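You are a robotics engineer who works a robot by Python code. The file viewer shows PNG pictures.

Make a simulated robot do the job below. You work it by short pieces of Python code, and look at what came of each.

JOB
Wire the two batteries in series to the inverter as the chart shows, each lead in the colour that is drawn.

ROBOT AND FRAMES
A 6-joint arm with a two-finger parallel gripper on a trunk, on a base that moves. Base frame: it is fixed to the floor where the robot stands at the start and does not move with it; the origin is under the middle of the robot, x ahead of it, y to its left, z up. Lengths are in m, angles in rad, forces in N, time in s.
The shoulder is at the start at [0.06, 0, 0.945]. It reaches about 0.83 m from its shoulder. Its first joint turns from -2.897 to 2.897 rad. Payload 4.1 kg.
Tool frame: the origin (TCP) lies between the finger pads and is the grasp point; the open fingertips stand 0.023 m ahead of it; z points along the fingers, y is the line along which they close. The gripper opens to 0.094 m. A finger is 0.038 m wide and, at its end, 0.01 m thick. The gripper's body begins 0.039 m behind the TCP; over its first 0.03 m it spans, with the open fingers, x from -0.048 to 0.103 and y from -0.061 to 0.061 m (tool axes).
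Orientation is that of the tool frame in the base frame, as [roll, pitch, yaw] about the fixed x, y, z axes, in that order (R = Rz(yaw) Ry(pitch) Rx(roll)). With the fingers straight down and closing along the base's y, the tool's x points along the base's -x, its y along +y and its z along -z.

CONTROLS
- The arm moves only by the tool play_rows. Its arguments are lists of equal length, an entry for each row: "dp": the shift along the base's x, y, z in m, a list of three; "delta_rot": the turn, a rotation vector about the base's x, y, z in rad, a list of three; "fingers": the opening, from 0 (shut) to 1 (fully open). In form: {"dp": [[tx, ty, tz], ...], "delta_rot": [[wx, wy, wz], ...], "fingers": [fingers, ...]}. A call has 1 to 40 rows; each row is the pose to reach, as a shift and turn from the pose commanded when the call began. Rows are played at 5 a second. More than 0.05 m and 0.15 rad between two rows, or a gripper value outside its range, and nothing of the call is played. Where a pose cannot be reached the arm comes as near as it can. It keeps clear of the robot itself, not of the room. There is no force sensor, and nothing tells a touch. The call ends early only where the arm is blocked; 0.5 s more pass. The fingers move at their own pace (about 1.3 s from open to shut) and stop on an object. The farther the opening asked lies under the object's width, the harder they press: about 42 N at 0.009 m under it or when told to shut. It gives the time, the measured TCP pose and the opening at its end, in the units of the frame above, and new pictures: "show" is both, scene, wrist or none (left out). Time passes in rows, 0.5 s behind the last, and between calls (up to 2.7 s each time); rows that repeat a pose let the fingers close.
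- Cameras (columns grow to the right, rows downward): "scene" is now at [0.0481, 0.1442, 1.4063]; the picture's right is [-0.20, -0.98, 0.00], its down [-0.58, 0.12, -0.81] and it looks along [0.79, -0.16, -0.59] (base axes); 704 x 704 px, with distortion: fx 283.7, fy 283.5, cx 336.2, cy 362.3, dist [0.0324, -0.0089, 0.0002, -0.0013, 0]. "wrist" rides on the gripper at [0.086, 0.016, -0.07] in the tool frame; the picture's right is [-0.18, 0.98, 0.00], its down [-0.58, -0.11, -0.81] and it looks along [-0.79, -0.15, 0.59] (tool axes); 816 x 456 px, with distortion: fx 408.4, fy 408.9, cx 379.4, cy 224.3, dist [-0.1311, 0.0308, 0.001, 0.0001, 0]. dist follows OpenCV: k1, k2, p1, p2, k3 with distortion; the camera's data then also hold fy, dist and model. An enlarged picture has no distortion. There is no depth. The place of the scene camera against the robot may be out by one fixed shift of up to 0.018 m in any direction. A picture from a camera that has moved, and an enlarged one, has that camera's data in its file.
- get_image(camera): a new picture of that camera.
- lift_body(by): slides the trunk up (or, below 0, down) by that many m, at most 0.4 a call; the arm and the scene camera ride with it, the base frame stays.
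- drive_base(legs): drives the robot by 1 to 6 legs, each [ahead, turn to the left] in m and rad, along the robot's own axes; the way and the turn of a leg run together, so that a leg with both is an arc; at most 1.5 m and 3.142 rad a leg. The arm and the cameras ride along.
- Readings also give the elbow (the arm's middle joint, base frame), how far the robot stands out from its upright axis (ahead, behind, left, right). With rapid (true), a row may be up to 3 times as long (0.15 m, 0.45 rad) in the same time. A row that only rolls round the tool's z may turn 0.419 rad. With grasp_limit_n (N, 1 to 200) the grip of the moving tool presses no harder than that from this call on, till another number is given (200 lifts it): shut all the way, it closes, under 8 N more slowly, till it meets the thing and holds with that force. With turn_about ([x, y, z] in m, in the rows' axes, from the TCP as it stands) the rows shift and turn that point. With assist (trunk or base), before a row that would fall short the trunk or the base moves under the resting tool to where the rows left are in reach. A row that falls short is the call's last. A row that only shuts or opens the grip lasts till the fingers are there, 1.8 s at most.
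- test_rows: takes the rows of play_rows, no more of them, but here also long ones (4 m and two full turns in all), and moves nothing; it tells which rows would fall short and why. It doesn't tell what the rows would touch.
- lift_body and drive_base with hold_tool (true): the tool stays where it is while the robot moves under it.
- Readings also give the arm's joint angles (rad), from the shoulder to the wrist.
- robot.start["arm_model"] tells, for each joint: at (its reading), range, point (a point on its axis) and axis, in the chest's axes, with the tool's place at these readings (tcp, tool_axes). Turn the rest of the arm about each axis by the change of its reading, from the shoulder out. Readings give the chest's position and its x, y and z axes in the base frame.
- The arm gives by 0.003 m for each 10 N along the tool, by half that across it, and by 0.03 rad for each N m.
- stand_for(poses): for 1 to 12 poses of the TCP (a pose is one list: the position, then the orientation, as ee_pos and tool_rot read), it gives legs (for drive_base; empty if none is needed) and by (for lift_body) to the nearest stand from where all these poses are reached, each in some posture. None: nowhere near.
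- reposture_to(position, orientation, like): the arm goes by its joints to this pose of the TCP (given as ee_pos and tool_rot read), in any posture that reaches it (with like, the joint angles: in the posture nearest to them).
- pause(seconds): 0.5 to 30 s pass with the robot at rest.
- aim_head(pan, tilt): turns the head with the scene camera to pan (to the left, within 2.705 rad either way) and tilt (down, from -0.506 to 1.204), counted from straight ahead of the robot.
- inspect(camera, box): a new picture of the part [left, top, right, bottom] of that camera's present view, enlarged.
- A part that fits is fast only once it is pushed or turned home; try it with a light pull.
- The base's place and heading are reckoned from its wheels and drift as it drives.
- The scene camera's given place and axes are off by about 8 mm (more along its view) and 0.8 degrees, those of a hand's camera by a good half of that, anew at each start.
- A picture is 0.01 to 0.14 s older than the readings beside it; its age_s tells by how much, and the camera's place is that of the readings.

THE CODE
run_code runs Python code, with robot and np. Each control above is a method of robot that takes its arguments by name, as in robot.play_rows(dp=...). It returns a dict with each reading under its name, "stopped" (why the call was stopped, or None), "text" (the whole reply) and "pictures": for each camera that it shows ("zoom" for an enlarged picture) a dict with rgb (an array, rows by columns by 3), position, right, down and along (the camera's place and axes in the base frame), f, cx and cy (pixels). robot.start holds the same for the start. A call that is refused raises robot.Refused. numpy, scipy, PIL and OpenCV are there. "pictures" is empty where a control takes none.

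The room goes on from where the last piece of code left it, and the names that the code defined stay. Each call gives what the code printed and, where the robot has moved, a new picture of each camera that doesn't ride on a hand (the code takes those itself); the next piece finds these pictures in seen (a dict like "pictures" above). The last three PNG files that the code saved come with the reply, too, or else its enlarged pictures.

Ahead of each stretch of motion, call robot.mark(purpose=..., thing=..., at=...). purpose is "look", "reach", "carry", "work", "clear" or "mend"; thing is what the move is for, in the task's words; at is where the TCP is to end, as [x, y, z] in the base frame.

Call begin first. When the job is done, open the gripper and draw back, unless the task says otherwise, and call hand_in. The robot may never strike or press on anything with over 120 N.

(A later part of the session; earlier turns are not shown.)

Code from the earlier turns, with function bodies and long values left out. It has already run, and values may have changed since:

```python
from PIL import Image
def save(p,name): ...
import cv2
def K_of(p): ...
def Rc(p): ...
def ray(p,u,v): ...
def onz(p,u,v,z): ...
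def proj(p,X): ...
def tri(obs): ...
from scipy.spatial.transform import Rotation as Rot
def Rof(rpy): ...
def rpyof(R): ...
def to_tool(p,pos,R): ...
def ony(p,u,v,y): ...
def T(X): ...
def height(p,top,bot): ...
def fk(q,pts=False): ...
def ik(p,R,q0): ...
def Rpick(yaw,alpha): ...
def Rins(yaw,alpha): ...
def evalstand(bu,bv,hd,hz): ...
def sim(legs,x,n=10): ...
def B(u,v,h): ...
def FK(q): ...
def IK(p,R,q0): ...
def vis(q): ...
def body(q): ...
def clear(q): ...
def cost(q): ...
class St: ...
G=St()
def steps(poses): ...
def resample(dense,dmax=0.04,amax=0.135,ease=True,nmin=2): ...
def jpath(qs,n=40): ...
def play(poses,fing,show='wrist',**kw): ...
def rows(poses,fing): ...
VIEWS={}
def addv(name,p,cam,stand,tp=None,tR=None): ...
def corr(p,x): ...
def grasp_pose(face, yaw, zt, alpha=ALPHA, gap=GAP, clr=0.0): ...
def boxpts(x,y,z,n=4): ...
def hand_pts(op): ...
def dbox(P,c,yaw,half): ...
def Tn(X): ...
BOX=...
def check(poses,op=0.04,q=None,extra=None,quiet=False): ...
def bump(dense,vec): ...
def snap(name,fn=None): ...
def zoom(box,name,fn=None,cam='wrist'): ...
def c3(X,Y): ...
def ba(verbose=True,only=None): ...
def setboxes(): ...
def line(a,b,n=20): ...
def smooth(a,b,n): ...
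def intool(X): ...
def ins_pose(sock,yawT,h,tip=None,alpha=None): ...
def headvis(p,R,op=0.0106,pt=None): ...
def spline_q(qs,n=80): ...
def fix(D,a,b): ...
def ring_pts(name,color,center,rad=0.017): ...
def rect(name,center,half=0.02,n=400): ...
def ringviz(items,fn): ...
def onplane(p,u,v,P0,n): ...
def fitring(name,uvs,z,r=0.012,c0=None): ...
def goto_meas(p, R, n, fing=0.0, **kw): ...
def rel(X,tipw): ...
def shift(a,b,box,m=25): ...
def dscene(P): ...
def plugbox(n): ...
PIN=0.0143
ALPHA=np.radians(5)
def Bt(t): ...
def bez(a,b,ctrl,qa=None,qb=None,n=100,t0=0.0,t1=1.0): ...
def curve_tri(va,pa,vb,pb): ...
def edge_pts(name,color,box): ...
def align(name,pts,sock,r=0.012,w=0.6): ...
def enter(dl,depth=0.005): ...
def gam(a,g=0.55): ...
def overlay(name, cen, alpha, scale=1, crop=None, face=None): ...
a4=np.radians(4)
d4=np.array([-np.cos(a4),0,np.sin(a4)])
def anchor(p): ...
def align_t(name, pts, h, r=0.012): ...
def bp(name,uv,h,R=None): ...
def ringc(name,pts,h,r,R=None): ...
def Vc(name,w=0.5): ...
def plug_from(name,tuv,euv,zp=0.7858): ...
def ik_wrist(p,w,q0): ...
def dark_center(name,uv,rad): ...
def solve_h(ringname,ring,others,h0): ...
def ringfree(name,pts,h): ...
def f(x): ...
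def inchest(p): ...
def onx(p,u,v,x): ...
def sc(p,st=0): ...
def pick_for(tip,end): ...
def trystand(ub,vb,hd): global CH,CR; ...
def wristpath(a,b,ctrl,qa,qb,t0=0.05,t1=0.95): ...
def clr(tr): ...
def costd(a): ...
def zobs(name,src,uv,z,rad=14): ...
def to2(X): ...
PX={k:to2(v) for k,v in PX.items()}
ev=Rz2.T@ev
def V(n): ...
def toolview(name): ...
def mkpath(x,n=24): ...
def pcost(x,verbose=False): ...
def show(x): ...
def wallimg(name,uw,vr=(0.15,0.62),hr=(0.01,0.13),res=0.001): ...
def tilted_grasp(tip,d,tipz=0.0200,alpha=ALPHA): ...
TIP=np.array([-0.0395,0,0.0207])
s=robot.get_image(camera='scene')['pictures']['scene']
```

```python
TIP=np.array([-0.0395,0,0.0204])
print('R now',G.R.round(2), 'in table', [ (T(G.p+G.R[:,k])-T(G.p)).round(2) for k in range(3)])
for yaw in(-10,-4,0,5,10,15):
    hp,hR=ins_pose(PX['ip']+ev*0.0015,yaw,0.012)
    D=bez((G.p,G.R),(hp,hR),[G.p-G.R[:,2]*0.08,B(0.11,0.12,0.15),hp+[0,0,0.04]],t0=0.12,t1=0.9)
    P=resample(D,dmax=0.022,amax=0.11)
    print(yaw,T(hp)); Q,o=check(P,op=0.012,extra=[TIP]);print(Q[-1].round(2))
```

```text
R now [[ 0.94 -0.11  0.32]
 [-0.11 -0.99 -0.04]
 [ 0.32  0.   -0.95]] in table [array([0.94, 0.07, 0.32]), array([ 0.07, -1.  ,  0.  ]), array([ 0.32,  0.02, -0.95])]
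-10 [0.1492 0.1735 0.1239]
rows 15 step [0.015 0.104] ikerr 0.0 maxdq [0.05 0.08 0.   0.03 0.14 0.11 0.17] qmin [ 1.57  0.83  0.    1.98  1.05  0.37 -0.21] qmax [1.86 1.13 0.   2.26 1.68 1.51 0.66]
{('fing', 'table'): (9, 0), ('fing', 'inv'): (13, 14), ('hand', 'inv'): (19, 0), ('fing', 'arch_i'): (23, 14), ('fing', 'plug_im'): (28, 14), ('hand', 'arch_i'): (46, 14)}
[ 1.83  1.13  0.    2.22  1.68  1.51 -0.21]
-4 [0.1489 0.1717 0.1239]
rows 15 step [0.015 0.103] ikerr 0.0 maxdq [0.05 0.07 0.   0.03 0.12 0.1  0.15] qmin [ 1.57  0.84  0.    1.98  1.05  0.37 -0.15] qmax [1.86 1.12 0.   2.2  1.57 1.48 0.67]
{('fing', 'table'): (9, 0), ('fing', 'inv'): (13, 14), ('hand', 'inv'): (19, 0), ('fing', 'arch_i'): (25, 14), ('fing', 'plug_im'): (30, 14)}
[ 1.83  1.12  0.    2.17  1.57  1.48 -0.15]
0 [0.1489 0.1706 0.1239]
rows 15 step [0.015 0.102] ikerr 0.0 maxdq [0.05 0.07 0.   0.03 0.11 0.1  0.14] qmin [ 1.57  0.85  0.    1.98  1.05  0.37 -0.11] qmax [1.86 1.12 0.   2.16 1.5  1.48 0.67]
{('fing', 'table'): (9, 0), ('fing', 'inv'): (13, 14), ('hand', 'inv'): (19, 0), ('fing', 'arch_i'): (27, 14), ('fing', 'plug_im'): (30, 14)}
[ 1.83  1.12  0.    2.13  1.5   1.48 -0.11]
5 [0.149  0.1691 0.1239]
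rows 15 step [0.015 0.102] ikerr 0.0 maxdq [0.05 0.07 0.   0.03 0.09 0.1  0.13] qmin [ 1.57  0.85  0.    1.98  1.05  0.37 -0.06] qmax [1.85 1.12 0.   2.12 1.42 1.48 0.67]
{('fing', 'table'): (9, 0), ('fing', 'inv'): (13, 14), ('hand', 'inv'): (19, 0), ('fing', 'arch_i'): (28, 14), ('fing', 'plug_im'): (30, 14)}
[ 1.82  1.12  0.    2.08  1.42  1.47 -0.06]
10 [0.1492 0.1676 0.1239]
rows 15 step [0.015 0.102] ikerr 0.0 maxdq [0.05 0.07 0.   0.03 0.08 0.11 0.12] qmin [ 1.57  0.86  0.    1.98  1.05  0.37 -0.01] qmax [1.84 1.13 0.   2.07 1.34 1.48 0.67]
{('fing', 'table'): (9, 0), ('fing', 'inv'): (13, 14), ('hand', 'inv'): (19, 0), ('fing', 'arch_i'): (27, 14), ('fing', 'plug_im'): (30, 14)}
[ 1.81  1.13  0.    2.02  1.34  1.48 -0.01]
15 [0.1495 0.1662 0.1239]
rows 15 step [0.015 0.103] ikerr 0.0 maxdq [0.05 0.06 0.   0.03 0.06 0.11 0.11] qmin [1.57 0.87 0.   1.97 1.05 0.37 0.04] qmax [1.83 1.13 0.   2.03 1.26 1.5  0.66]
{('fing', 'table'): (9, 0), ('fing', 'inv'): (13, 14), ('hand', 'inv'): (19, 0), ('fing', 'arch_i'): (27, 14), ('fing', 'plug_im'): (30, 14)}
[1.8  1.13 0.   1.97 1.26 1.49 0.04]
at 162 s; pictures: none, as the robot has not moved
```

```python
hp,hR=ins_pose(PX['ip']+ev*0.0015,0,0.012)
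D=bez((G.p,G.R),(hp,hR),[G.p-G.R[:,2]*0.08,B(0.11,0.12,0.15),hp+[0,0,0.04]],t0=0.12,t1=0.88)
P=resample(D,dmax=0.022,amax=0.11)
Q,o=check(P,op=0.012,extra=[TIP])
for p_,R_ in P: print(T(p_),T(p_+R_@TIP))
print(robot.test_rows(**rows(P,0.))['text'][:300])
robot.mark(purpose='carry',thing='red lead, second plug, to inverter +',at=hp.tolist())
r=play(P,0.0,show='none')
snap('W71','w71.png')
zoom([340,215,420,300],'Z71')
from PIL import Image
Image.fromarray(overlay('Z71',TIP+d4*0.012,a4,1,None,TIP-d4*PIN)).save('z71.png')
```

```text
rows 15 step [0.015 0.104] ikerr 0.0 maxdq [0.05 0.07 0.   0.03 0.11 0.1  0.15] qmin [ 1.57  0.85  0.    1.98  1.05  0.37 -0.11] qmax [1.86 1.12 0.   2.16 1.5  1.48 0.66]
{('fing', 'table'): (9, 0), ('fing', 'inv'): (13, 14), ('hand', 'inv'): (19, 0), ('fing', 'arch_i'): (27, 14), ('fing', 'plug_im'): (30, 14)}
[0.1242 0.0955 0.0415] [0.0936 0.0932 0.0094]
[0.12   0.0959 0.0558] [0.0896 0.0937 0.0235]
[0.1171 0.097  0.0676] [0.0902 0.0951 0.0323]
[0.1149 0.0989 0.0793] [0.0918 0.0973 0.0414]
[0.1136 0.1017 0.091 ] [0.0944 0.1004 0.0509]
[0.1132 0.1057 0.1025] [0.0983 0.1045 0.0606]
[0.114  0.1108 0.1134] [0.1035 0.1099 0.0702]
[0.116  0.1172 0.1234] [0.11   0.1166 0.0794]
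[0.1194 0.1249 0.1322] [0.118  0.1244 0.0877]
[0.1241 0.1336 0.1392] [0.1272 0.1333 0.0948]
[0.1298 0.1431 0.1439] [0.1375 0.1429 0.1001]
[0.1363 0.1531 0.1456] [0.1485 0.153  0.1028]
[0.143  0.1626 0.1427] [0.1596 0.1626 0.1014]
[0.1483 0.1698 0.1311] [0.1652 0.1698 0.09  ]
[0.1489 0.1706 0.1239] [0.1658 0.1706 0.0828]
every row is in reach
t 165.0 stopped None T [0.1507 0.1688 0.1248] err mm [ 1.5 -2.1  0.9] rot [-0.004 -0.001  0.002] open 0.0105 q [ 1.83  1.12  0.    2.13  1.5   1.48 -0.1 ] chest [0.6683, 0.3039, 1.1522]
at 165 s; pictures: scene, w71.png, z71.png
```

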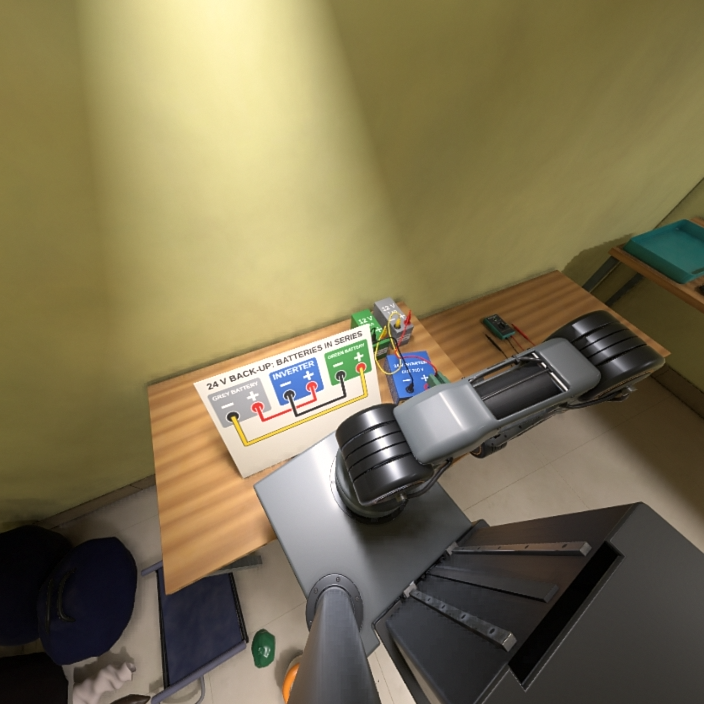

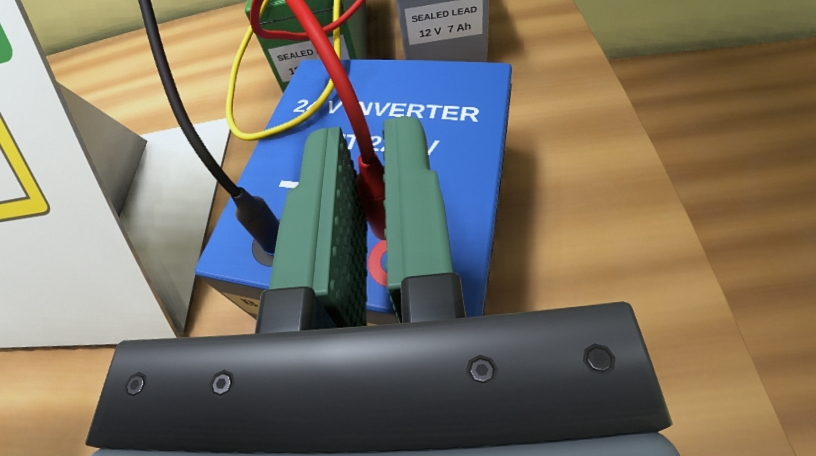

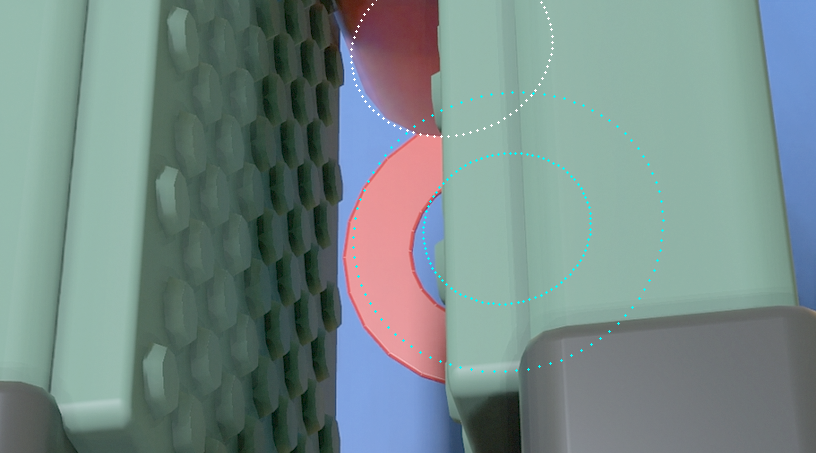

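```python
im=gam(VIEWS['Z71']['rgb']).astype(float)
rb=cv2.GaussianBlur(im[...,0]-im[...,2],(0,0),0.8)
pts=[];pin=[]
for y in range(150,376,12):
    row=rb[y,343:441];m=np.where(row>15)[0]
    if len(m): pts.append((343+m[0]-0.5,y))
    if len(m) and 200<y<300: pin.append((343+m[-1]+0.5,y))
print(pts,pin)
V('Z71');p=VIEWS['Z71'];tipw=p['tp']+p['tR']@TIP;print(T(tipw),T(PX['ip']))
for h in(0.011,0.012,0.013,0.014):
    print(h);align_t('Z71',pts,h);align_t('Z71',pin,h,0.0065)
```

```text
[(np.float64(394.5), 150), (np.float64(381.5), 162), (np.float64(372.5), 174), (np.float64(363.5), 186), (np.float64(357.5), 198), (np.float64(352.5), 210), (np.float64(347.5), 222), (np.float64(345.5), 234), (np.float64(343.5), 246), (np.float64(342.5), 258), (np.float64(344.5), 270), (np.float64(345.5), 282), (np.float64(347.5), 294), (np.float64(353.5), 306), (np.float64(358.5), 318), (np.float64(365.5), 330), (np.float64(376.5), 342), (np.float64(386.5), 354), (np.float64(404.5), 366)] [(np.float64(424.5), 210), (np.float64(418.5), 222), (np.float64(414.5), 234), (np.float64(412.5), 246), (np.float64(412.5), 258), (np.float64(414.5), 270), (np.float64(420.5), 282), (np.float64(428.5), 294)]
[0.1676 0.1693 0.0836] [0.1658 0.1691 0.0708]
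0.011
n 19 res 0.08 along,lat,dz [ -2.05  -0.63 -11.  ]
n 8 res 0.06 along,lat,dz [ -2.09  -0.73 -11.  ]
0.012
n 19 res 0.08 along,lat,dz [ -1.55  -0.84 -12.  ]
n 8 res 0.06 along,lat,dz [ -1.59  -0.9  -12.  ]
0.013
n 19 res 0.07 along,lat,dz [ -1.06  -1.06 -13.  ]
n 8 res 0.05 along,lat,dz [ -1.1   -1.07 -13.  ]
0.014
n 19 res 0.07 along,lat,dz [ -0.56  -1.28 -14.  ]
n 8 res 0.05 along,lat,dz [ -0.6   -1.25 -14.  ]
at 165 s; pictures: none, as the robot has not moved
```

```python
dl=align_t('Z71',pts,0.0128)
tgt=G.p+dl+[0,0,0.0025]
robot.mark(purpose='work',thing='red plug into inverter +',at=(G.p+dl-[0,0,0.0125]).tolist())
p0=G.p.copy()
P=[(p0+np.r_[dl[:2]*a,(dl[2]+0.0025)*b],G.R) for a,b in((0.6,0.3),(1,0.75),(1,1))]
r=play(P,0.0,show='none')
zoom([340,215,420,285],'Z72')
V('Z72');p=VIEWS['Z72'];tipw=p['tp']+p['tR']@TIP;h=T(tipw)[2]-0.0708;print(T(tipw),h)
Image.fromarray(overlay('Z72',TIP+d4*h,a4,1,None,TIP-d4*PIN)).save('z72.png')
```

```text
n 19 res 0.07 along,lat,dz [ -1.16  -1.02 -12.8 ]
t 165.9 stopped None T [0.1494 0.1698 0.1144] err mm [ 1.3 -2.   0.8] rot [-0.003 -0.002  0.006] open 0.0105 q [ 1.83  1.15  0.    2.1   1.5   1.48 -0.12] chest [0.6682, 0.3039, 1.1522]
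[0.1667 0.1698 0.074 ] 0.0031578191379901532
at 166 s; pictures: scene, z72.png
```

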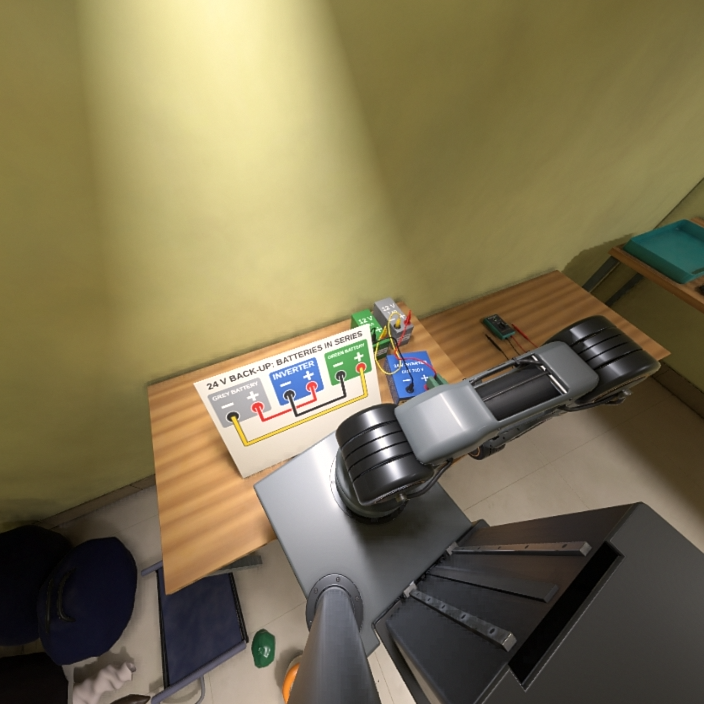

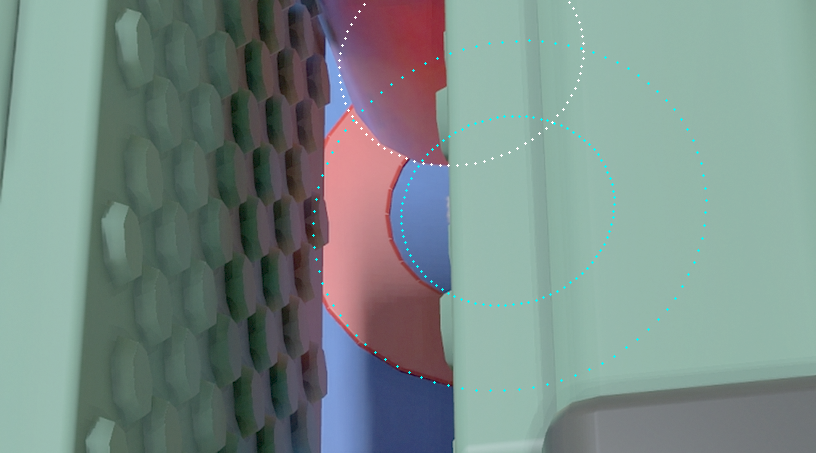

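```python
im=gam(VIEWS['Z72']['rgb']).astype(float)
rb=cv2.GaussianBlur(im[...,0]-im[...,2],(0,0),0.8)
pin=[];pout=[]
for y in range(165,290,10):
    row=rb[y,345:440];m=np.where(row>5)[0]
    if len(m): pin.append((345+m[-1]+0.5,y))
for x in range(332,440,12):
    col=rb[300:400,x];m=np.where(col>3)[0]
    if len(m): pout.append((x,300+m[-1]+0.5))
pout+=[(349,108),(338,121),(328,136)]
print(np.array(pin).T,np.array(pout).T)
for hh in(0.002,0.0026,0.0032,0.004):
    print(hh);align_t('Z72',pout,hh);align_t('Z72',pin,hh,0.0065)
```

```text
[[403.5 398.5 394.5 391.5 390.5 389.5 390.5 392.5 395.5 400.5 407.5 416.5
  429.5]
 [165.  175.  185.  195.  205.  215.  225.  235.  245.  255.  265.  275.
  285. ]] [[332.  344.  356.  368.  380.  392.  404.  416.  428.  349.  338.  328. ]
 [316.5 329.5 342.5 351.5 358.5 366.5 371.5 375.5 378.5 108.  121.  136. ]]
0.002
n 12 res 0.1 along,lat,dz [-0.29 -0.38 -2.  ]
n 13 res 0.03 along,lat,dz [-0.29 -0.5  -2.  ]
0.0026
n 12 res 0.09 along,lat,dz [ 0.03 -0.52 -2.6 ]
n 13 res 0.03 along,lat,dz [ 0.03 -0.61 -2.6 ]
0.0032
n 12 res 0.07 along,lat,dz [ 0.34 -0.67 -3.2 ]
n 13 res 0.03 along,lat,dz [ 0.35 -0.72 -3.2 ]
0.004
n 12 res 0.05 along,lat,dz [ 0.75 -0.86 -4.  ]
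n 13 res 0.03 along,lat,dz [ 0.78 -0.86 -4.  ]
at 166 s; pictures: none, as the robot has not moved
```

```python
dl=align_t('Z72',pin,0.003)
p0=G.p.copy()
P=[(p0+np.r_[dl[:2],-0.0012],G.R),(p0+np.r_[dl[:2],-0.004],G.R),(p0+np.r_[dl[:2],-0.0065],G.R)]
r=play(P,0.0,show='none')
zoom([340,215,420,285],'Z73')
V('Z73');p=VIEWS['Z73'];tipw=p['tp']+p['tR']@TIP;h=T(tipw)[2]-0.0708;print(T(tipw),h)
Image.fromarray(overlay('Z73',TIP-d4*0.0035,a4,1,None,TIP-d4*PIN)).save('z73.png')
```

```text
n 13 res 0.6 along,lat,dz [ 0.98  5.   -3.  ]
t 166.7 stopped None T [0.1487 0.1647 0.1138] err mm [-0.3 -1.8  6.7] rot [-0.007 -0.016  0.002] open 0.0105 q [ 1.83  1.16  0.    2.08  1.5   1.49 -0.1 ] chest [0.6673, 0.3055, 1.1535]
[0.1665 0.1657 0.0729] 0.0020822911912464492
at 167 s; pictures: scene, z73.png
```

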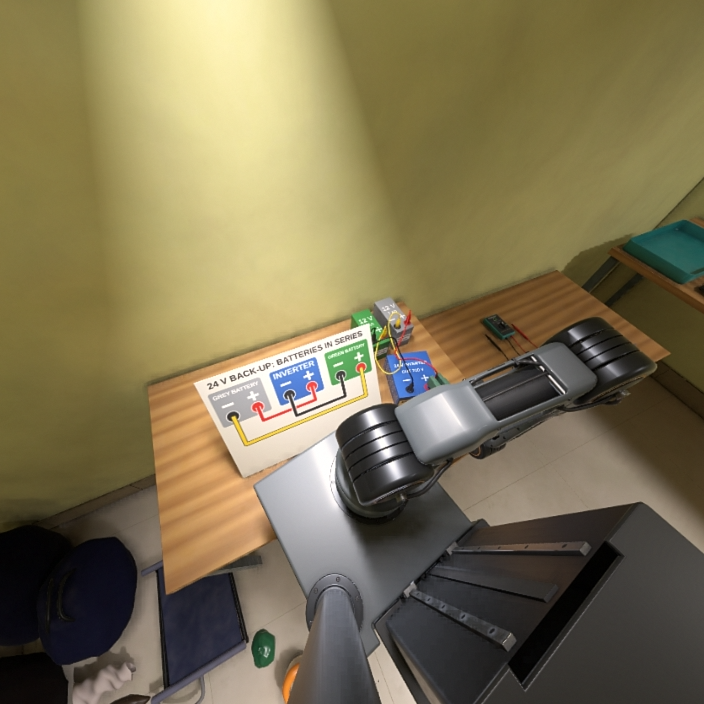

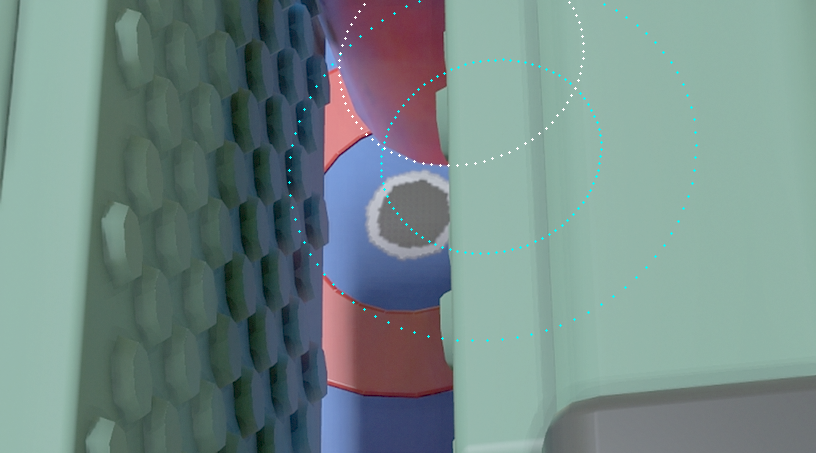

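```python
inn=[(371,134),(345,149),(326,170),(326,278),(350,298),(385,310),(420,312),(447,307)]
out_=[(328,384),(360,393),(395,397),(425,395),(450,391),(333,69)]
tv=toolview('Z73');up=G.R.T@np.array([0,0,1.])
for hh in(-0.001,0,0.001,0.002):
    print(hh);align_t('Z73',inn,hh,0.0065);align_t('Z73',out_,hh,0.012)
    P0=TIP-up*hh;X=G.R@(onplane(tv,413,214,P0,up)-P0);print('hole',rel(X,np.zeros(3)))
print('Z72 again');d72=align_t('Z72',pin,0.0015,0.0065);d72=align_t('Z72',pin,0.002,0.0065)
print(p0,G.p)
```

```text
-0.001
n 8 res 0.17 along,lat,dz [-1.99 -4.86  1.  ]
n 6 res 0.24 along,lat,dz [-1.79 -4.4   1.  ]
hole [-1.98 -5.07 -0.  ]
0
n 8 res 0.13 along,lat,dz [-1.47 -5.09  0.  ]
n 6 res 0.17 along,lat,dz [-1.3  -4.71  0.  ]
hole [-1.44 -5.24 -0.  ]
0.001
n 8 res 0.09 along,lat,dz [-0.95 -5.32 -1.  ]
n 6 res 0.1 along,lat,dz [-0.82 -5.03 -1.  ]
hole [-0.9 -5.4  0. ]
0.002
n 8 res 0.13 along,lat,dz [-0.43 -5.56 -2.  ]
n 6 res 0.04 along,lat,dz [-0.33 -5.35 -2.  ]
hole [-0.36 -5.57 -0.  ]
Z72 again
n 13 res 0.02 along,lat,dz [-0.56 -0.41 -1.5 ]
n 13 res 0.03 along,lat,dz [-0.29 -0.5  -2.  ]
[ 0.8231 -0.0137  0.8926] [ 0.8231 -0.0188  0.8861]
at 167 s; pictures: none, as the robot has not moved
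```

```python
dl=align_t('Z72',pin,0.0022,0.0065)
tgt=p0+np.r_[dl[:2],0.0003]
robot.mark(purpose='mend',thing='red plug, lift off the lid and centre over inverter +',at=tgt.tolist())
c=G.p.copy()
P=[(np.r_[c[:2],p0[2]+0.0005],G.R),(np.r_[(c[:2]+tgt[:2])/2,p0[2]+0.0015],G.R),(tgt,G.R)]
r=play(P,0.0,show='none')
zoom([340,215,420,285],'Z74')
V('Z74');p=VIEWS['Z74'];tipw=p['tp']+p['tR']@TIP;h=T(tipw)[2]-0.0708;print(T(tipw),h)
Image.fromarray(overlay('Z74',TIP+d4*(h-0.001),a4,1,None,TIP-d4*PIN)).save('z74.png')
```

```text
n 13 res 0.03 along,lat,dz [-0.19 -0.54 -2.2 ]
t 167.7 stopped None T [0.1484 0.1722 0.1158] err mm [ 0.8 -0.   1.9] rot [-0.003  0.001  0.004] open 0.0105 q [ 1.83  1.15  0.    2.11  1.5   1.48 -0.12] chest [0.6681, 0.3046, 1.1526]
[0.1649 0.172  0.0749] 0.004138692419427187
at 168 s; pictures: scene, z74.png
```

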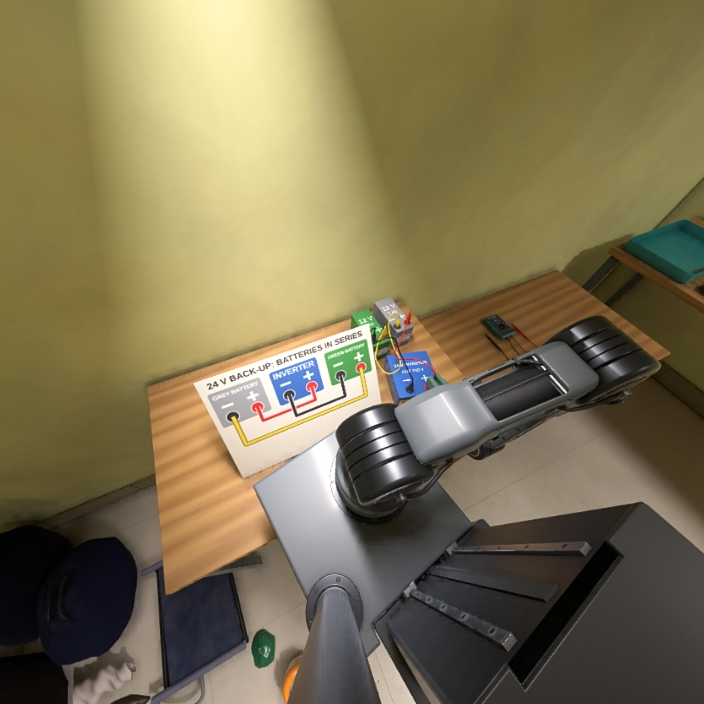

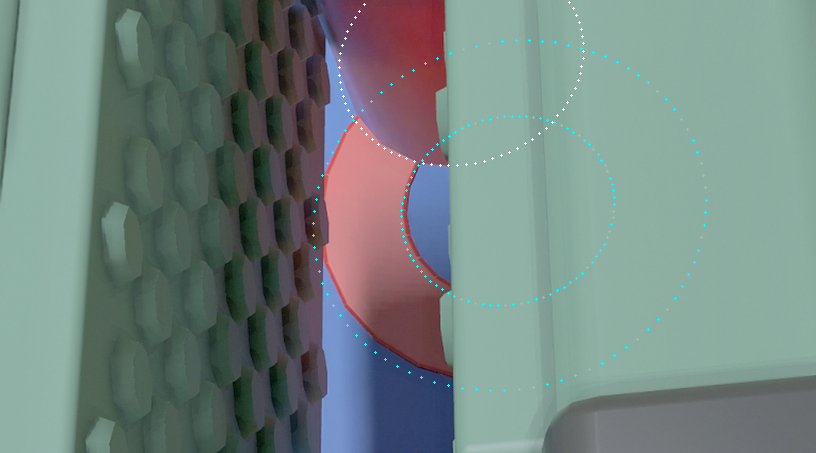

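```python
im=gam(VIEWS['Z74']['rgb']).astype(float)
rb=cv2.GaussianBlur(im[...,0]-im[...,2],(0,0),0.8)
pin=[];pout=[]
for y in range(168,275,10):
    row=rb[y,345:440];m=np.where(row>5)[0]
    if len(m): pin.append((345+m[-1]+0.5,y))
for x in range(332,440,12):
    col=rb[260:400,x];m=np.where(col>3)[0]
    if len(m): pout.append((x,260+m[-1]+0.5))
for y in range(125,170,10):
    row=rb[y,326:380];m=np.where(row>5)[0]
    if len(m): pout.append((326+m[0]-0.5,y))
print(np.array(pin).T,np.array(pout).T)
for hh in(0.002,0.003,0.004):
    print(hh);align_t('Z74',pout,hh,0.012);align_t('Z74',pin,hh,0.0065)
```

```text
[[417.5 413.5 409.5 407.5 406.5 407.5 409.5 411.5 416.5 422.5 431.5]
 [168.  178.  188.  198.  208.  218.  228.  238.  248.  258.  268. ]] [[332.  344.  356.  368.  380.  392.  404.  416.  428.  347.5 341.5 336.5
  332.5 327.5]
 [280.5 305.5 319.5 332.5 343.5 350.5 358.5 365.5 369.5 125.  135.  145.
  155.  165. ]]
0.002
n 14 res 0.06 along,lat,dz [-0.1   0.62 -2.  ]
n 11 res 0.04 along,lat,dz [-0.17  0.57 -2.  ]
0.003
n 14 res 0.05 along,lat,dz [ 0.42  0.4  -3.  ]
n 11 res 0.04 along,lat,dz [ 0.37  0.4  -3.  ]
0.004
n 14 res 0.06 along,lat,dz [ 0.94  0.17 -4.  ]
n 11 res 0.04 along,lat,dz [ 0.9   0.23 -4.  ]
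at 168 s; pictures: none, as the robot has not moved
```

```python
dl=align_t('Z74',pin,0.003,0.0065)
assert np.linalg.norm(dl[:2])<0.001
p0=G.p.copy()
robot.mark(purpose='work',thing='red plug into inverter +',at=(p0+dl-[0,0,0.0143]).tolist())
P=[(p0+np.r_[dl[:2],-0.0015],G.R),(p0+np.r_[dl[:2],-0.004],G.R),(p0+np.r_[dl[:2],-0.0062],G.R)]
r=play(P,0.0,show='none')
zoom([340,215,420,285],'Z75')
V('Z75');p=VIEWS['Z75'];tipw=p['tp']+p['tR']@TIP;h=T(tipw)[2]-0.0708;print(T(tipw),h)
Image.fromarray(overlay('Z75',TIP-d4*0.0032,a4,1,None,TIP-d4*PIN)).save('z75.png')
```

```text
n 11 res 0.04 along,lat,dz [ 0.37  0.4  -3.  ]
t 168.6 stopped None T [0.1492 0.1703 0.109 ] err mm [ 1.  -1.6  1.3] rot [-0.007 -0.003 -0.001] open 0.0105 q [ 1.83  1.17  0.    2.09  1.5   1.48 -0.13] chest [0.668, 0.3046, 1.1528]
[0.1658 0.1698 0.0681] -0.0027051864948136883
at 169 s; pictures: scene, z75.png
```

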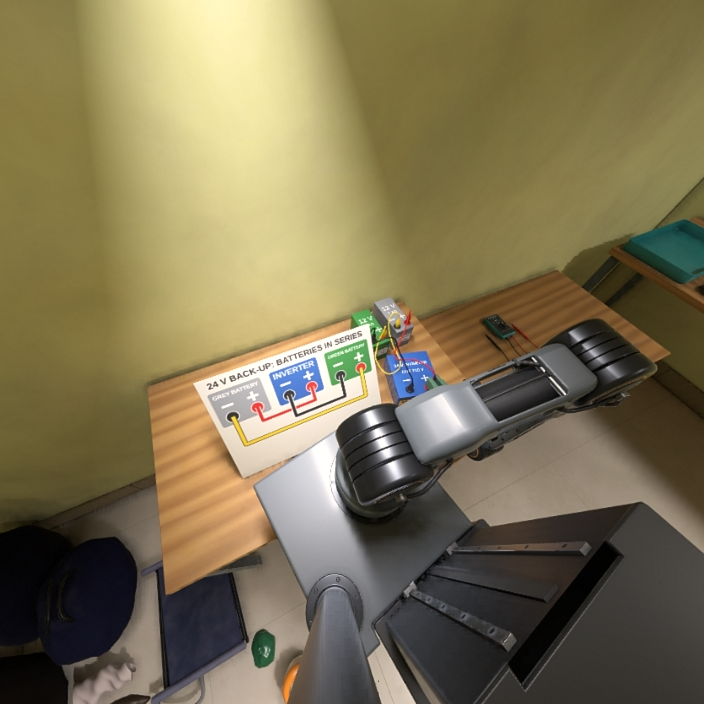

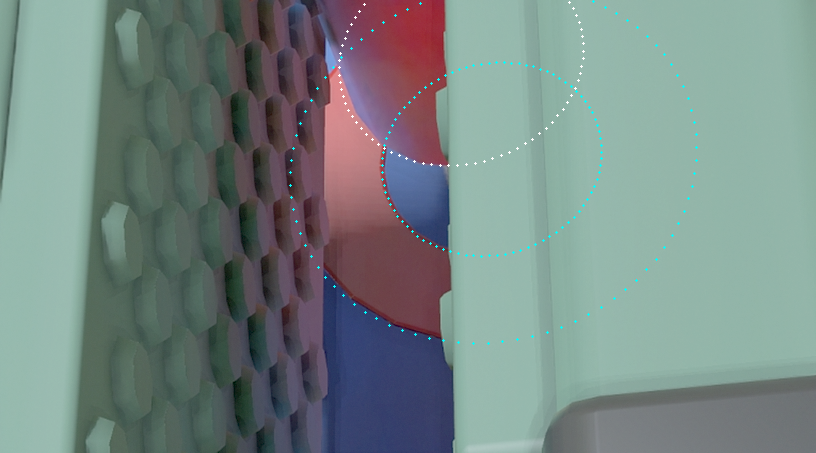

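```python
p0=G.p.copy()
P=[(p0-[0,0,z],G.R) for z in(0.003,0.007,0.011,0.0147,0.0174)]
r=play(P,0.0,show='none')
zoom([340,200,420,270],'Z76')
V('Z76');p=VIEWS['Z76'];tipw=p['tp']+p['tR']@TIP;print(T(tipw))
Image.fromarray(overlay('Z76',TIP-d4*PIN,a4,1,None,TIP-d4*PIN)).save('z76.png')
```

```text
t 169.9 stopped None T [0.1482 0.1704 0.0983] err mm [ 0.  -1.3  8. ] rot [-0.011 -0.023  0.002] open 0.0109 q [ 1.83  1.22  0.    2.05  1.5   1.5  -0.13] chest [0.6663, 0.3058, 1.1536]
[0.1666 0.1708 0.0581]
at 170 s; pictures: scene, z76.png
```

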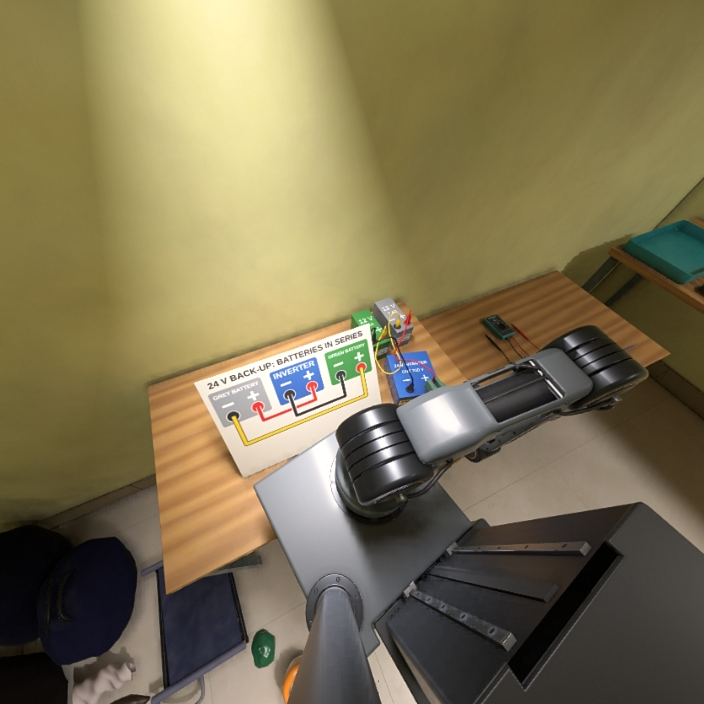

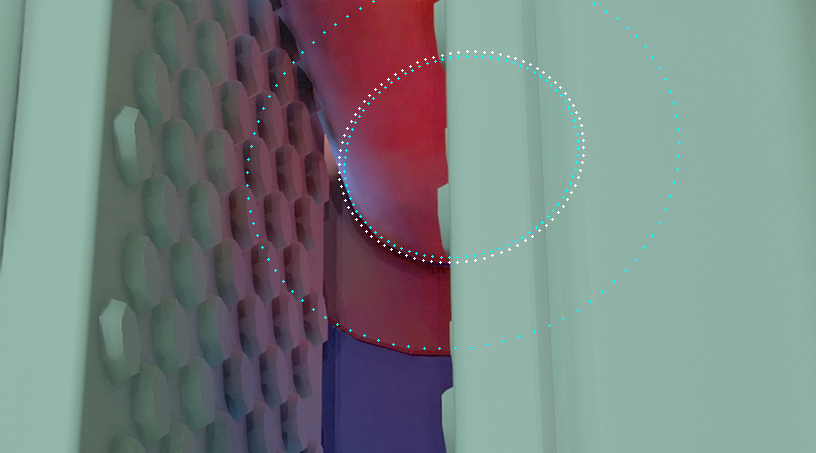

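```python
p0=G.p.copy()
P=[(p0+[0,0,z],G.R) for z in(0.0035,0.007,0.0093)]
r=play(P,0.0,show='none')
zoom([340,200,420,270],'Z77')
V('Z77');p=VIEWS['Z77'];tipw=p['tp']+p['tR']@TIP;print(T(tipw))
Image.fromarray(overlay('Z77',TIP-d4*PIN,a4,1,None,TIP-d4*PIN)).save('z77.png')
snap('W77','w77.png')
```

```text
t 170.8 stopped None T [0.1492 0.1717 0.0982] err mm [ 1.2 -0.2 -1.4] rot [-0.003 -0.002  0.006] open 0.0107 q [ 1.83  1.2   0.    2.07  1.5   1.48 -0.13] chest [0.6682, 0.3048, 1.1523]
[0.166  0.1711 0.058 ]
at 171 s; pictures: scene, z77.png, w77.png
```

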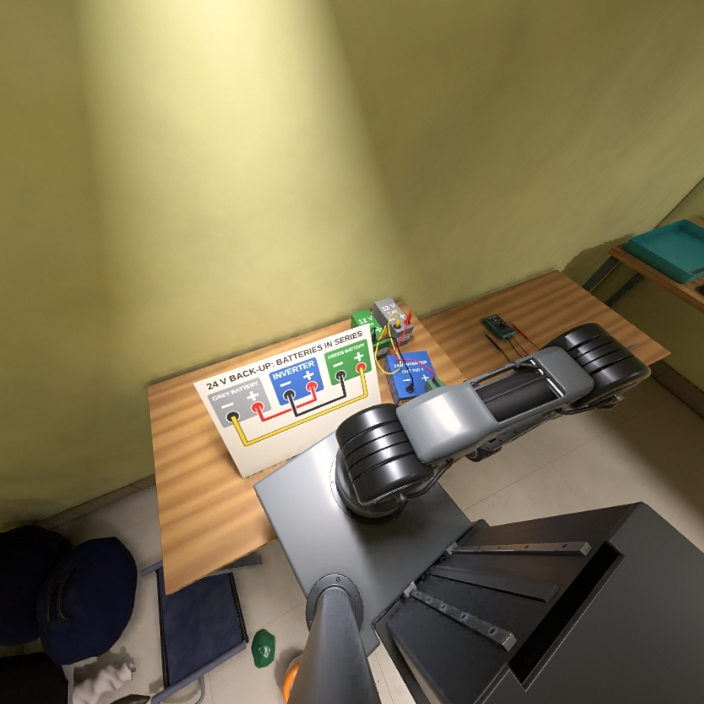

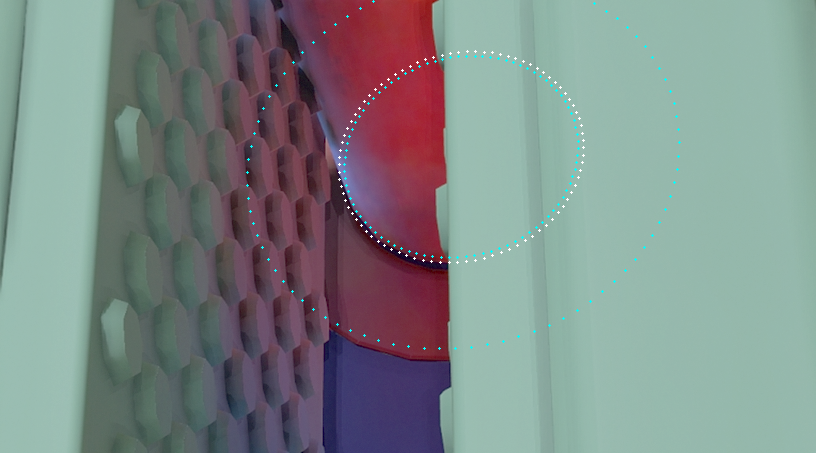

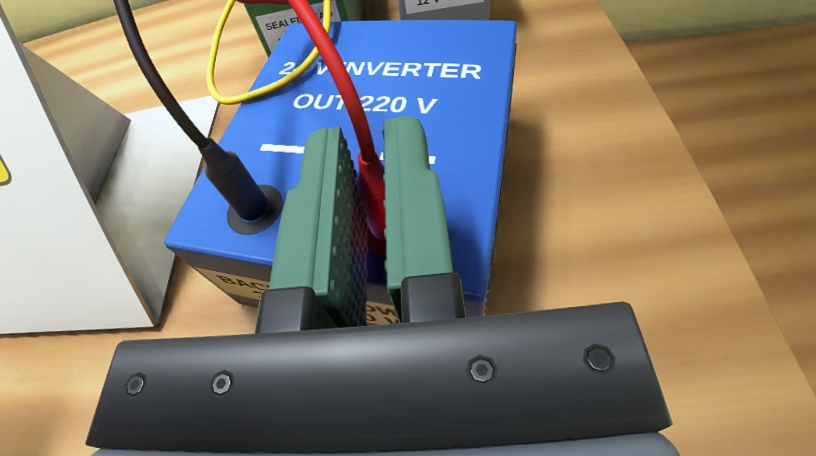

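```python
ks=list(VIEWS.keys());print(ks[-40:])
for k in ks[-45:]:
    p=VIEWS[k]
    if p.get('cam')=='wrist' and p.get('stand')==2 and 'tp' in p:
        print(k,p['rgb'].shape,round(p['f']),T(p['tp']))
```

```text
['W48b', 'S48', 'W49', 'S49', 'W50', 'W50a', 'S50', 'W51a', 'W52c', 'W52a', 'W53', 'S53', 'W54', 'S54', 'W54c', 'W54e', 'W54r', 'W55c', 'W55e', 'W56c', 'W57c', 'W57', 'W58c', 'W58r', 'W59', 'W60', 'W60a', 'W61a', 'W62c', 'W62a', 'W70', 'W71', 'Z71', 'Z72', 'Z73', 'Z74', 'Z75', 'Z76', 'Z77', 'W77']
W45c (453, 816, 3) 2632 [0.3504 0.2448 0.1349]
W46c (453, 816, 3) 2636 [0.3499 0.2437 0.1258]
W46 (456, 816, 3) 408 [0.3499 0.2437 0.1258]
W47c (453, 816, 3) 2636 [0.3488 0.2435 0.1254]
W48c (453, 816, 3) 2636 [0.3511 0.2438 0.1248]
W48b (453, 816, 3) 1102 [0.3514 0.2441 0.1247]
W49 (456, 816, 3) 408 [0.3163 0.2276 0.2081]
W50 (456, 816, 3) 408 [0.4988 0.3839 0.0747]
W50a (453, 816, 3) 971 [0.4987 0.3844 0.0747]
W51a (453, 816, 3) 814 [0.5118 0.3931 0.0258]
W52c (453, 816, 3) 2636 [0.5117 0.3927 0.0251]
W52a (453, 816, 3) 950 [0.512  0.3936 0.0257]
W53 (456, 816, 3) 408 [0.2554 0.2321 0.275 ]
W54 (456, 816, 3) 408 [0.1672 0.2246 0.1237]
W54c (453, 816, 3) 2166 [0.1672 0.2246 0.1237]
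W54e (453, 816, 3) 1142 [0.1672 0.2246 0.1237]
W54r (453, 816, 3) 937 [0.1672 0.2246 0.1237]
W55c (453, 816, 3) 2632 [0.163  0.2263 0.1148]
W55e (453, 816, 3) 1132 [0.163  0.2263 0.1148]
W56c (453, 816, 3) 2632 [0.1638 0.2269 0.1087]
W57c (453, 816, 3) 2636 [0.1625 0.226  0.0984]
W57 (456, 816, 3) 408 [0.1612 0.2265 0.0984]
W58c (453, 816, 3) 2636 [0.1629 0.2254 0.0987]
W58r (453, 816, 3) 919 [0.1635 0.2257 0.0993]
W59 (456, 816, 3) 408 [0.1178 0.2174 0.1099]
W60 (456, 816, 3) 408 [0.1133 0.0934 0.0776]
W60a (453, 816, 3) 959 [0.1133 0.0933 0.0774]
W61a (453, 816, 3) 814 [0.127  0.0954 0.0348]
W62c (453, 816, 3) 2636 [0.1267 0.0949 0.0354]
W62a (453, 816, 3) 950 [0.1271 0.0953 0.0346]
W70 (456, 816, 3) 408 [0.1271 0.0953 0.0346]
W71 (456, 816, 3) 408 [0.1507 0.1688 0.1248]
Z71 (453, 816, 3) 2166 [0.1507 0.1694 0.1247]
Z72 (453, 816, 3) 2632 [0.1497 0.1698 0.115 ]
Z73 (453, 816, 3) 2632 [0.1489 0.1658 0.1137]
Z74 (453, 816, 3) 2632 [0.1481 0.1721 0.1161]
Z75 (453, 816, 3) 2632 [0.1487 0.1701 0.1091]
Z76 (453, 816, 3) 2636 [0.1486 0.171  0.0987]
Z77 (453, 816, 3) 2636 [0.149  0.1711 0.0991]
W77 (456, 816, 3) 408 [0.1492 0.1717 0.0982]
at 171 s; pictures: none, as the robot has not moved
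```

```python
tiles=[cv2.resize(gam(VIEWS[k]['rgb'])[130:430,290:470],None,fx=2,fy=2,interpolation=cv2.INTER_CUBIC) for k in('W57c','W58c','Z76','Z77')]
Image.fromarray(np.concatenate(tiles,1)).save('cmp.png')
```

```text
at 171 s; pictures: cmp.png
```

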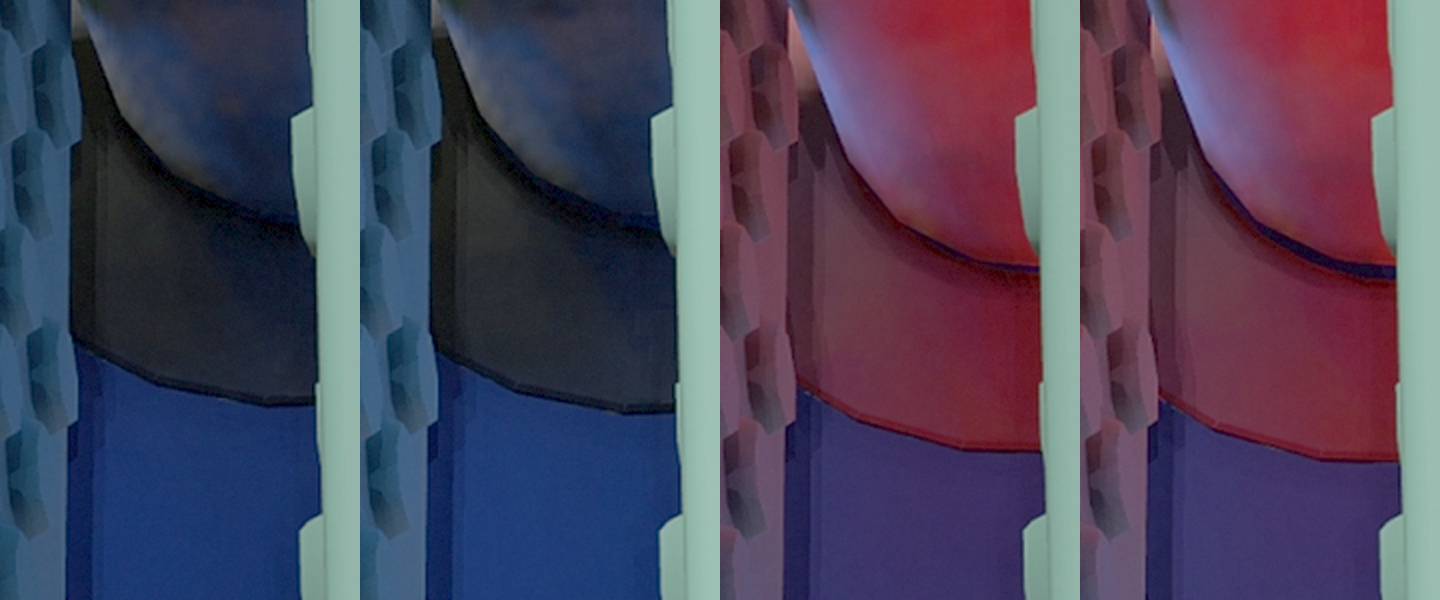

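```python
hz=G.R[:,2]*[1,1,0];hz/=np.linalg.norm(hz)
p0=G.p-[0,0,0.0015]
BOX['plug_ip']=([0.166,0.171,0.0918],0,[0.007,0.007,0.021])
end=p0-hz*0.10+[0,0,0.09]-ev*0.01
D=bez((p0,G.R),(end,G.R),[p0-hz*0.05+[0,0,0.004],p0-hz*0.085+[0,0,0.03]])
P2=resample(D,dmax=0.022,amax=0.11)
P=[(p0,G.R),(p0,G.R)]+P2
F=[0.25,0.25]
for p_,R_ in P2:
    d=(p0-p_)@hz
    F.append(float(np.clip(0.25+(d-0.03)/0.05*0.75,0.25,1)))
print(np.round(F,2));print([T(p_) for p_,R_ in P])
for (p_,R_),f in zip(P[1:],F[1:]):
    Q,o=check([(p_,R_)],op=f*0.094,quiet=True);print({k:round(v[0]*1000) for k,v in o.items() if v[0]<0.03})
print(robot.test_rows(**rows(P,F))['text'][:300])
```

```text
[0.25 0.25 0.25 0.25 0.42 0.68 0.9  1.   1.   1.   1.  ]
[array([0.1479, 0.1717, 0.0981]), array([0.1479, 0.1717, 0.0981]), array([0.1409, 0.1717, 0.0989]), array([0.1259, 0.1716, 0.1016]), array([0.1067, 0.1714, 0.1082]), array([0.0893, 0.1707, 0.1185]), array([0.0746, 0.1694, 0.1324]), array([0.0631, 0.1675, 0.1489]), array([0.0545, 0.165 , 0.1671]), array([0.0497, 0.1628, 0.1814]), array([0.0479, 0.1617, 0.1881])]
{('fing', 'inv'): 7, ('fing', 'plug_im'): 23, ('fing', 'arch_i'): 22, ('fing', 'plug_ip'): 4, ('hand', 'inv'): 30}
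{('fing', 'inv'): 8, ('fing', 'plug_im'): 24, ('fing', 'arch_i'): 22, ('fing', 'plug_ip'): 4}
{('fing', 'inv'): 11, ('fing', 'arch_i'): 29, ('fing', 'plug_ip'): 10}
{('fing', 'inv'): 19}
{}
{}
{}
{}
{}
{}
every row is in reach
at 171 s; pictures: scene
```

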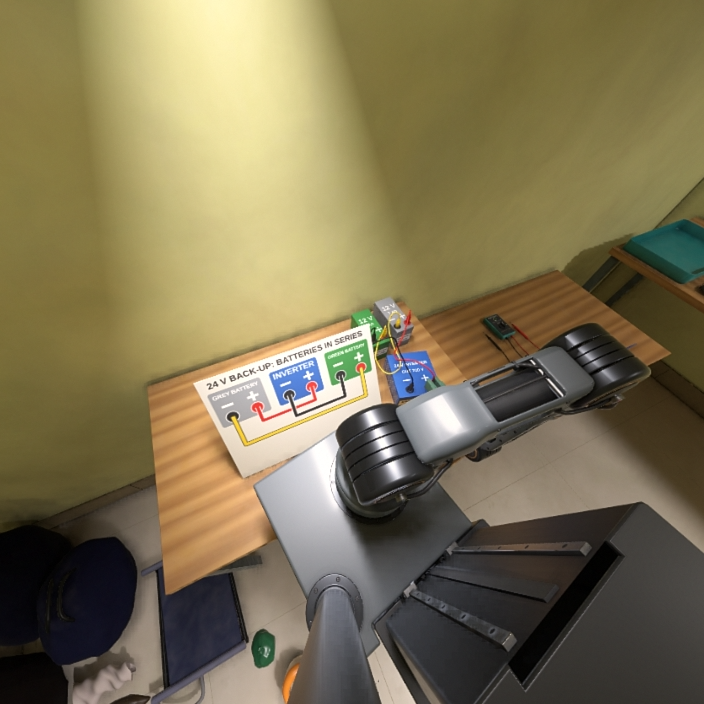

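```python
ax=G.R[:,1]
Rend=None
for sgn in(1,-1):
    Rt=Rot.from_rotvec(ax*sgn*np.radians(14)).as_matrix()@G.R
    if Rt[2,2]>G.R[2,2]: Rend=Rt
end=p0-hz*0.10+[0,0,0.10]-ev*0.01
D=bez((p0,G.R),(end,Rend),[p0-hz*0.05+[0,0,0.004],p0-hz*0.085+[0,0,0.03]],t0=0.4,t1=1.0)
P2=resample(D,dmax=0.024,amax=0.11)
P=[(p0,G.R),(p0,G.R)]+P2
F=[0.25,0.25]+[float(np.clip(0.25+((p0-p_)@hz-0.03)/0.05*0.75,0.25,1)) for p_,R_ in P2]
Q,o=check(P2,op=0.024)
t=robot.test_rows(**rows(P,F))['text'];print(t[:300])
if 'every row is in reach' in t:
    robot.mark(purpose='clear',thing='red plug in inverter +',at=end.tolist())
    r=play(P,F,show='none')
    snap('W78','w78.png')
    zoom([330,280,470,420],'S78','s78.png',cam='scene')
```

```text
rows 9 step [0.021 0.057] ikerr 0.0 maxdq [0.07 0.03 0.   0.01 0.07 0.07 0.03] qmin [ 1.86  1.02  0.    2.07  1.19  1.46 -0.13] qmax [2.13 1.2  0.   2.1  1.48 1.74 0.02]
{('fing', 'plug_ip'): (4, 0), ('fing', 'inv'): (8, 0), ('fing', 'arch_i'): (22, 0), ('fing', 'plug_im'): (24, 0), ('hand', 'inv'): (37, 0)}
every row is in reach
t 173.4 stopped None T [0.0484 0.1601 0.1996] err mm [ 0.2 -1.7  1.5] rot [-0.    -0.001  0.003] open 0.0939 q [2.13 1.02 0.   2.1  1.19 1.74 0.02] chest [0.668, 0.3051, 1.1527]
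at 173 s; pictures: scene, w78.png, s78.png
```

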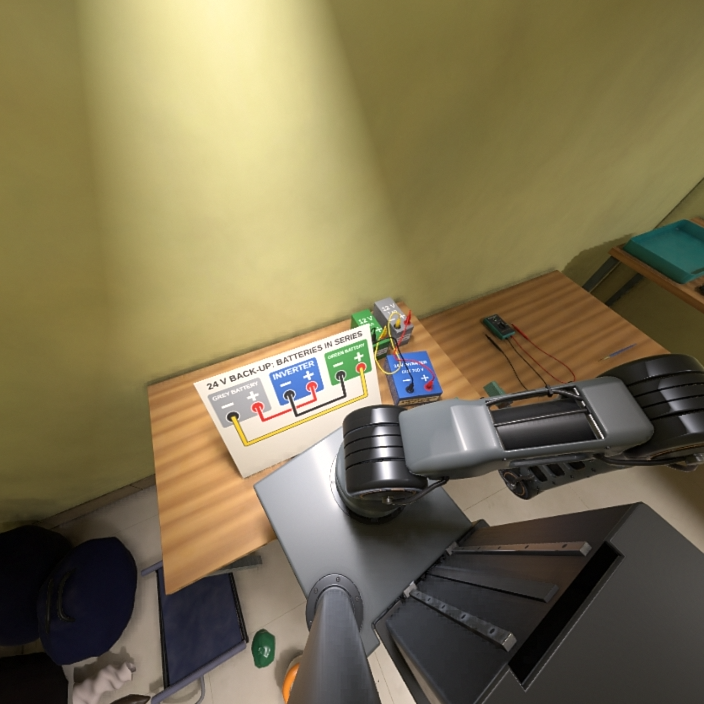

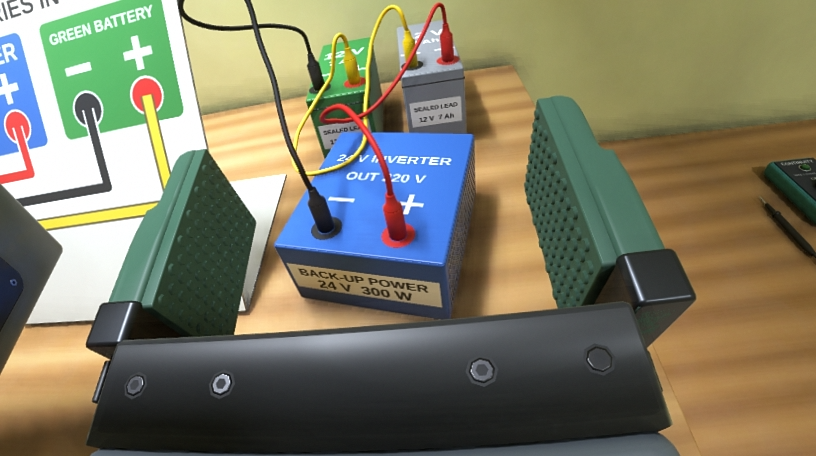

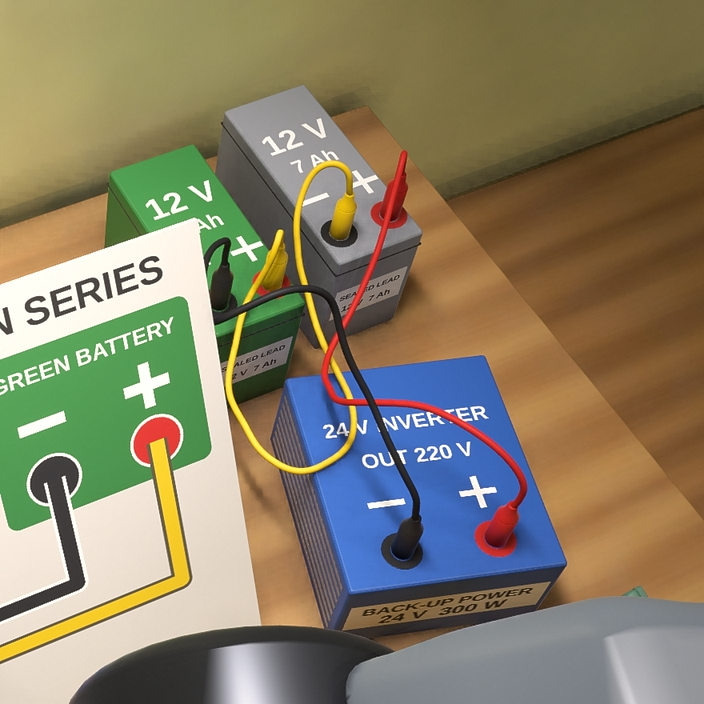

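```python
a=zoom([290,0,480,106],'Z79a');b=zoom([280,165,440,255],'Z79b');c=zoom([185,310,385,480],'Z79c',cam='scene')
save(a,'a.png');save(b,'b.png');save(c,'c.png')
```

```text
at 173 s; pictures: a.png, b.png, c.png
```

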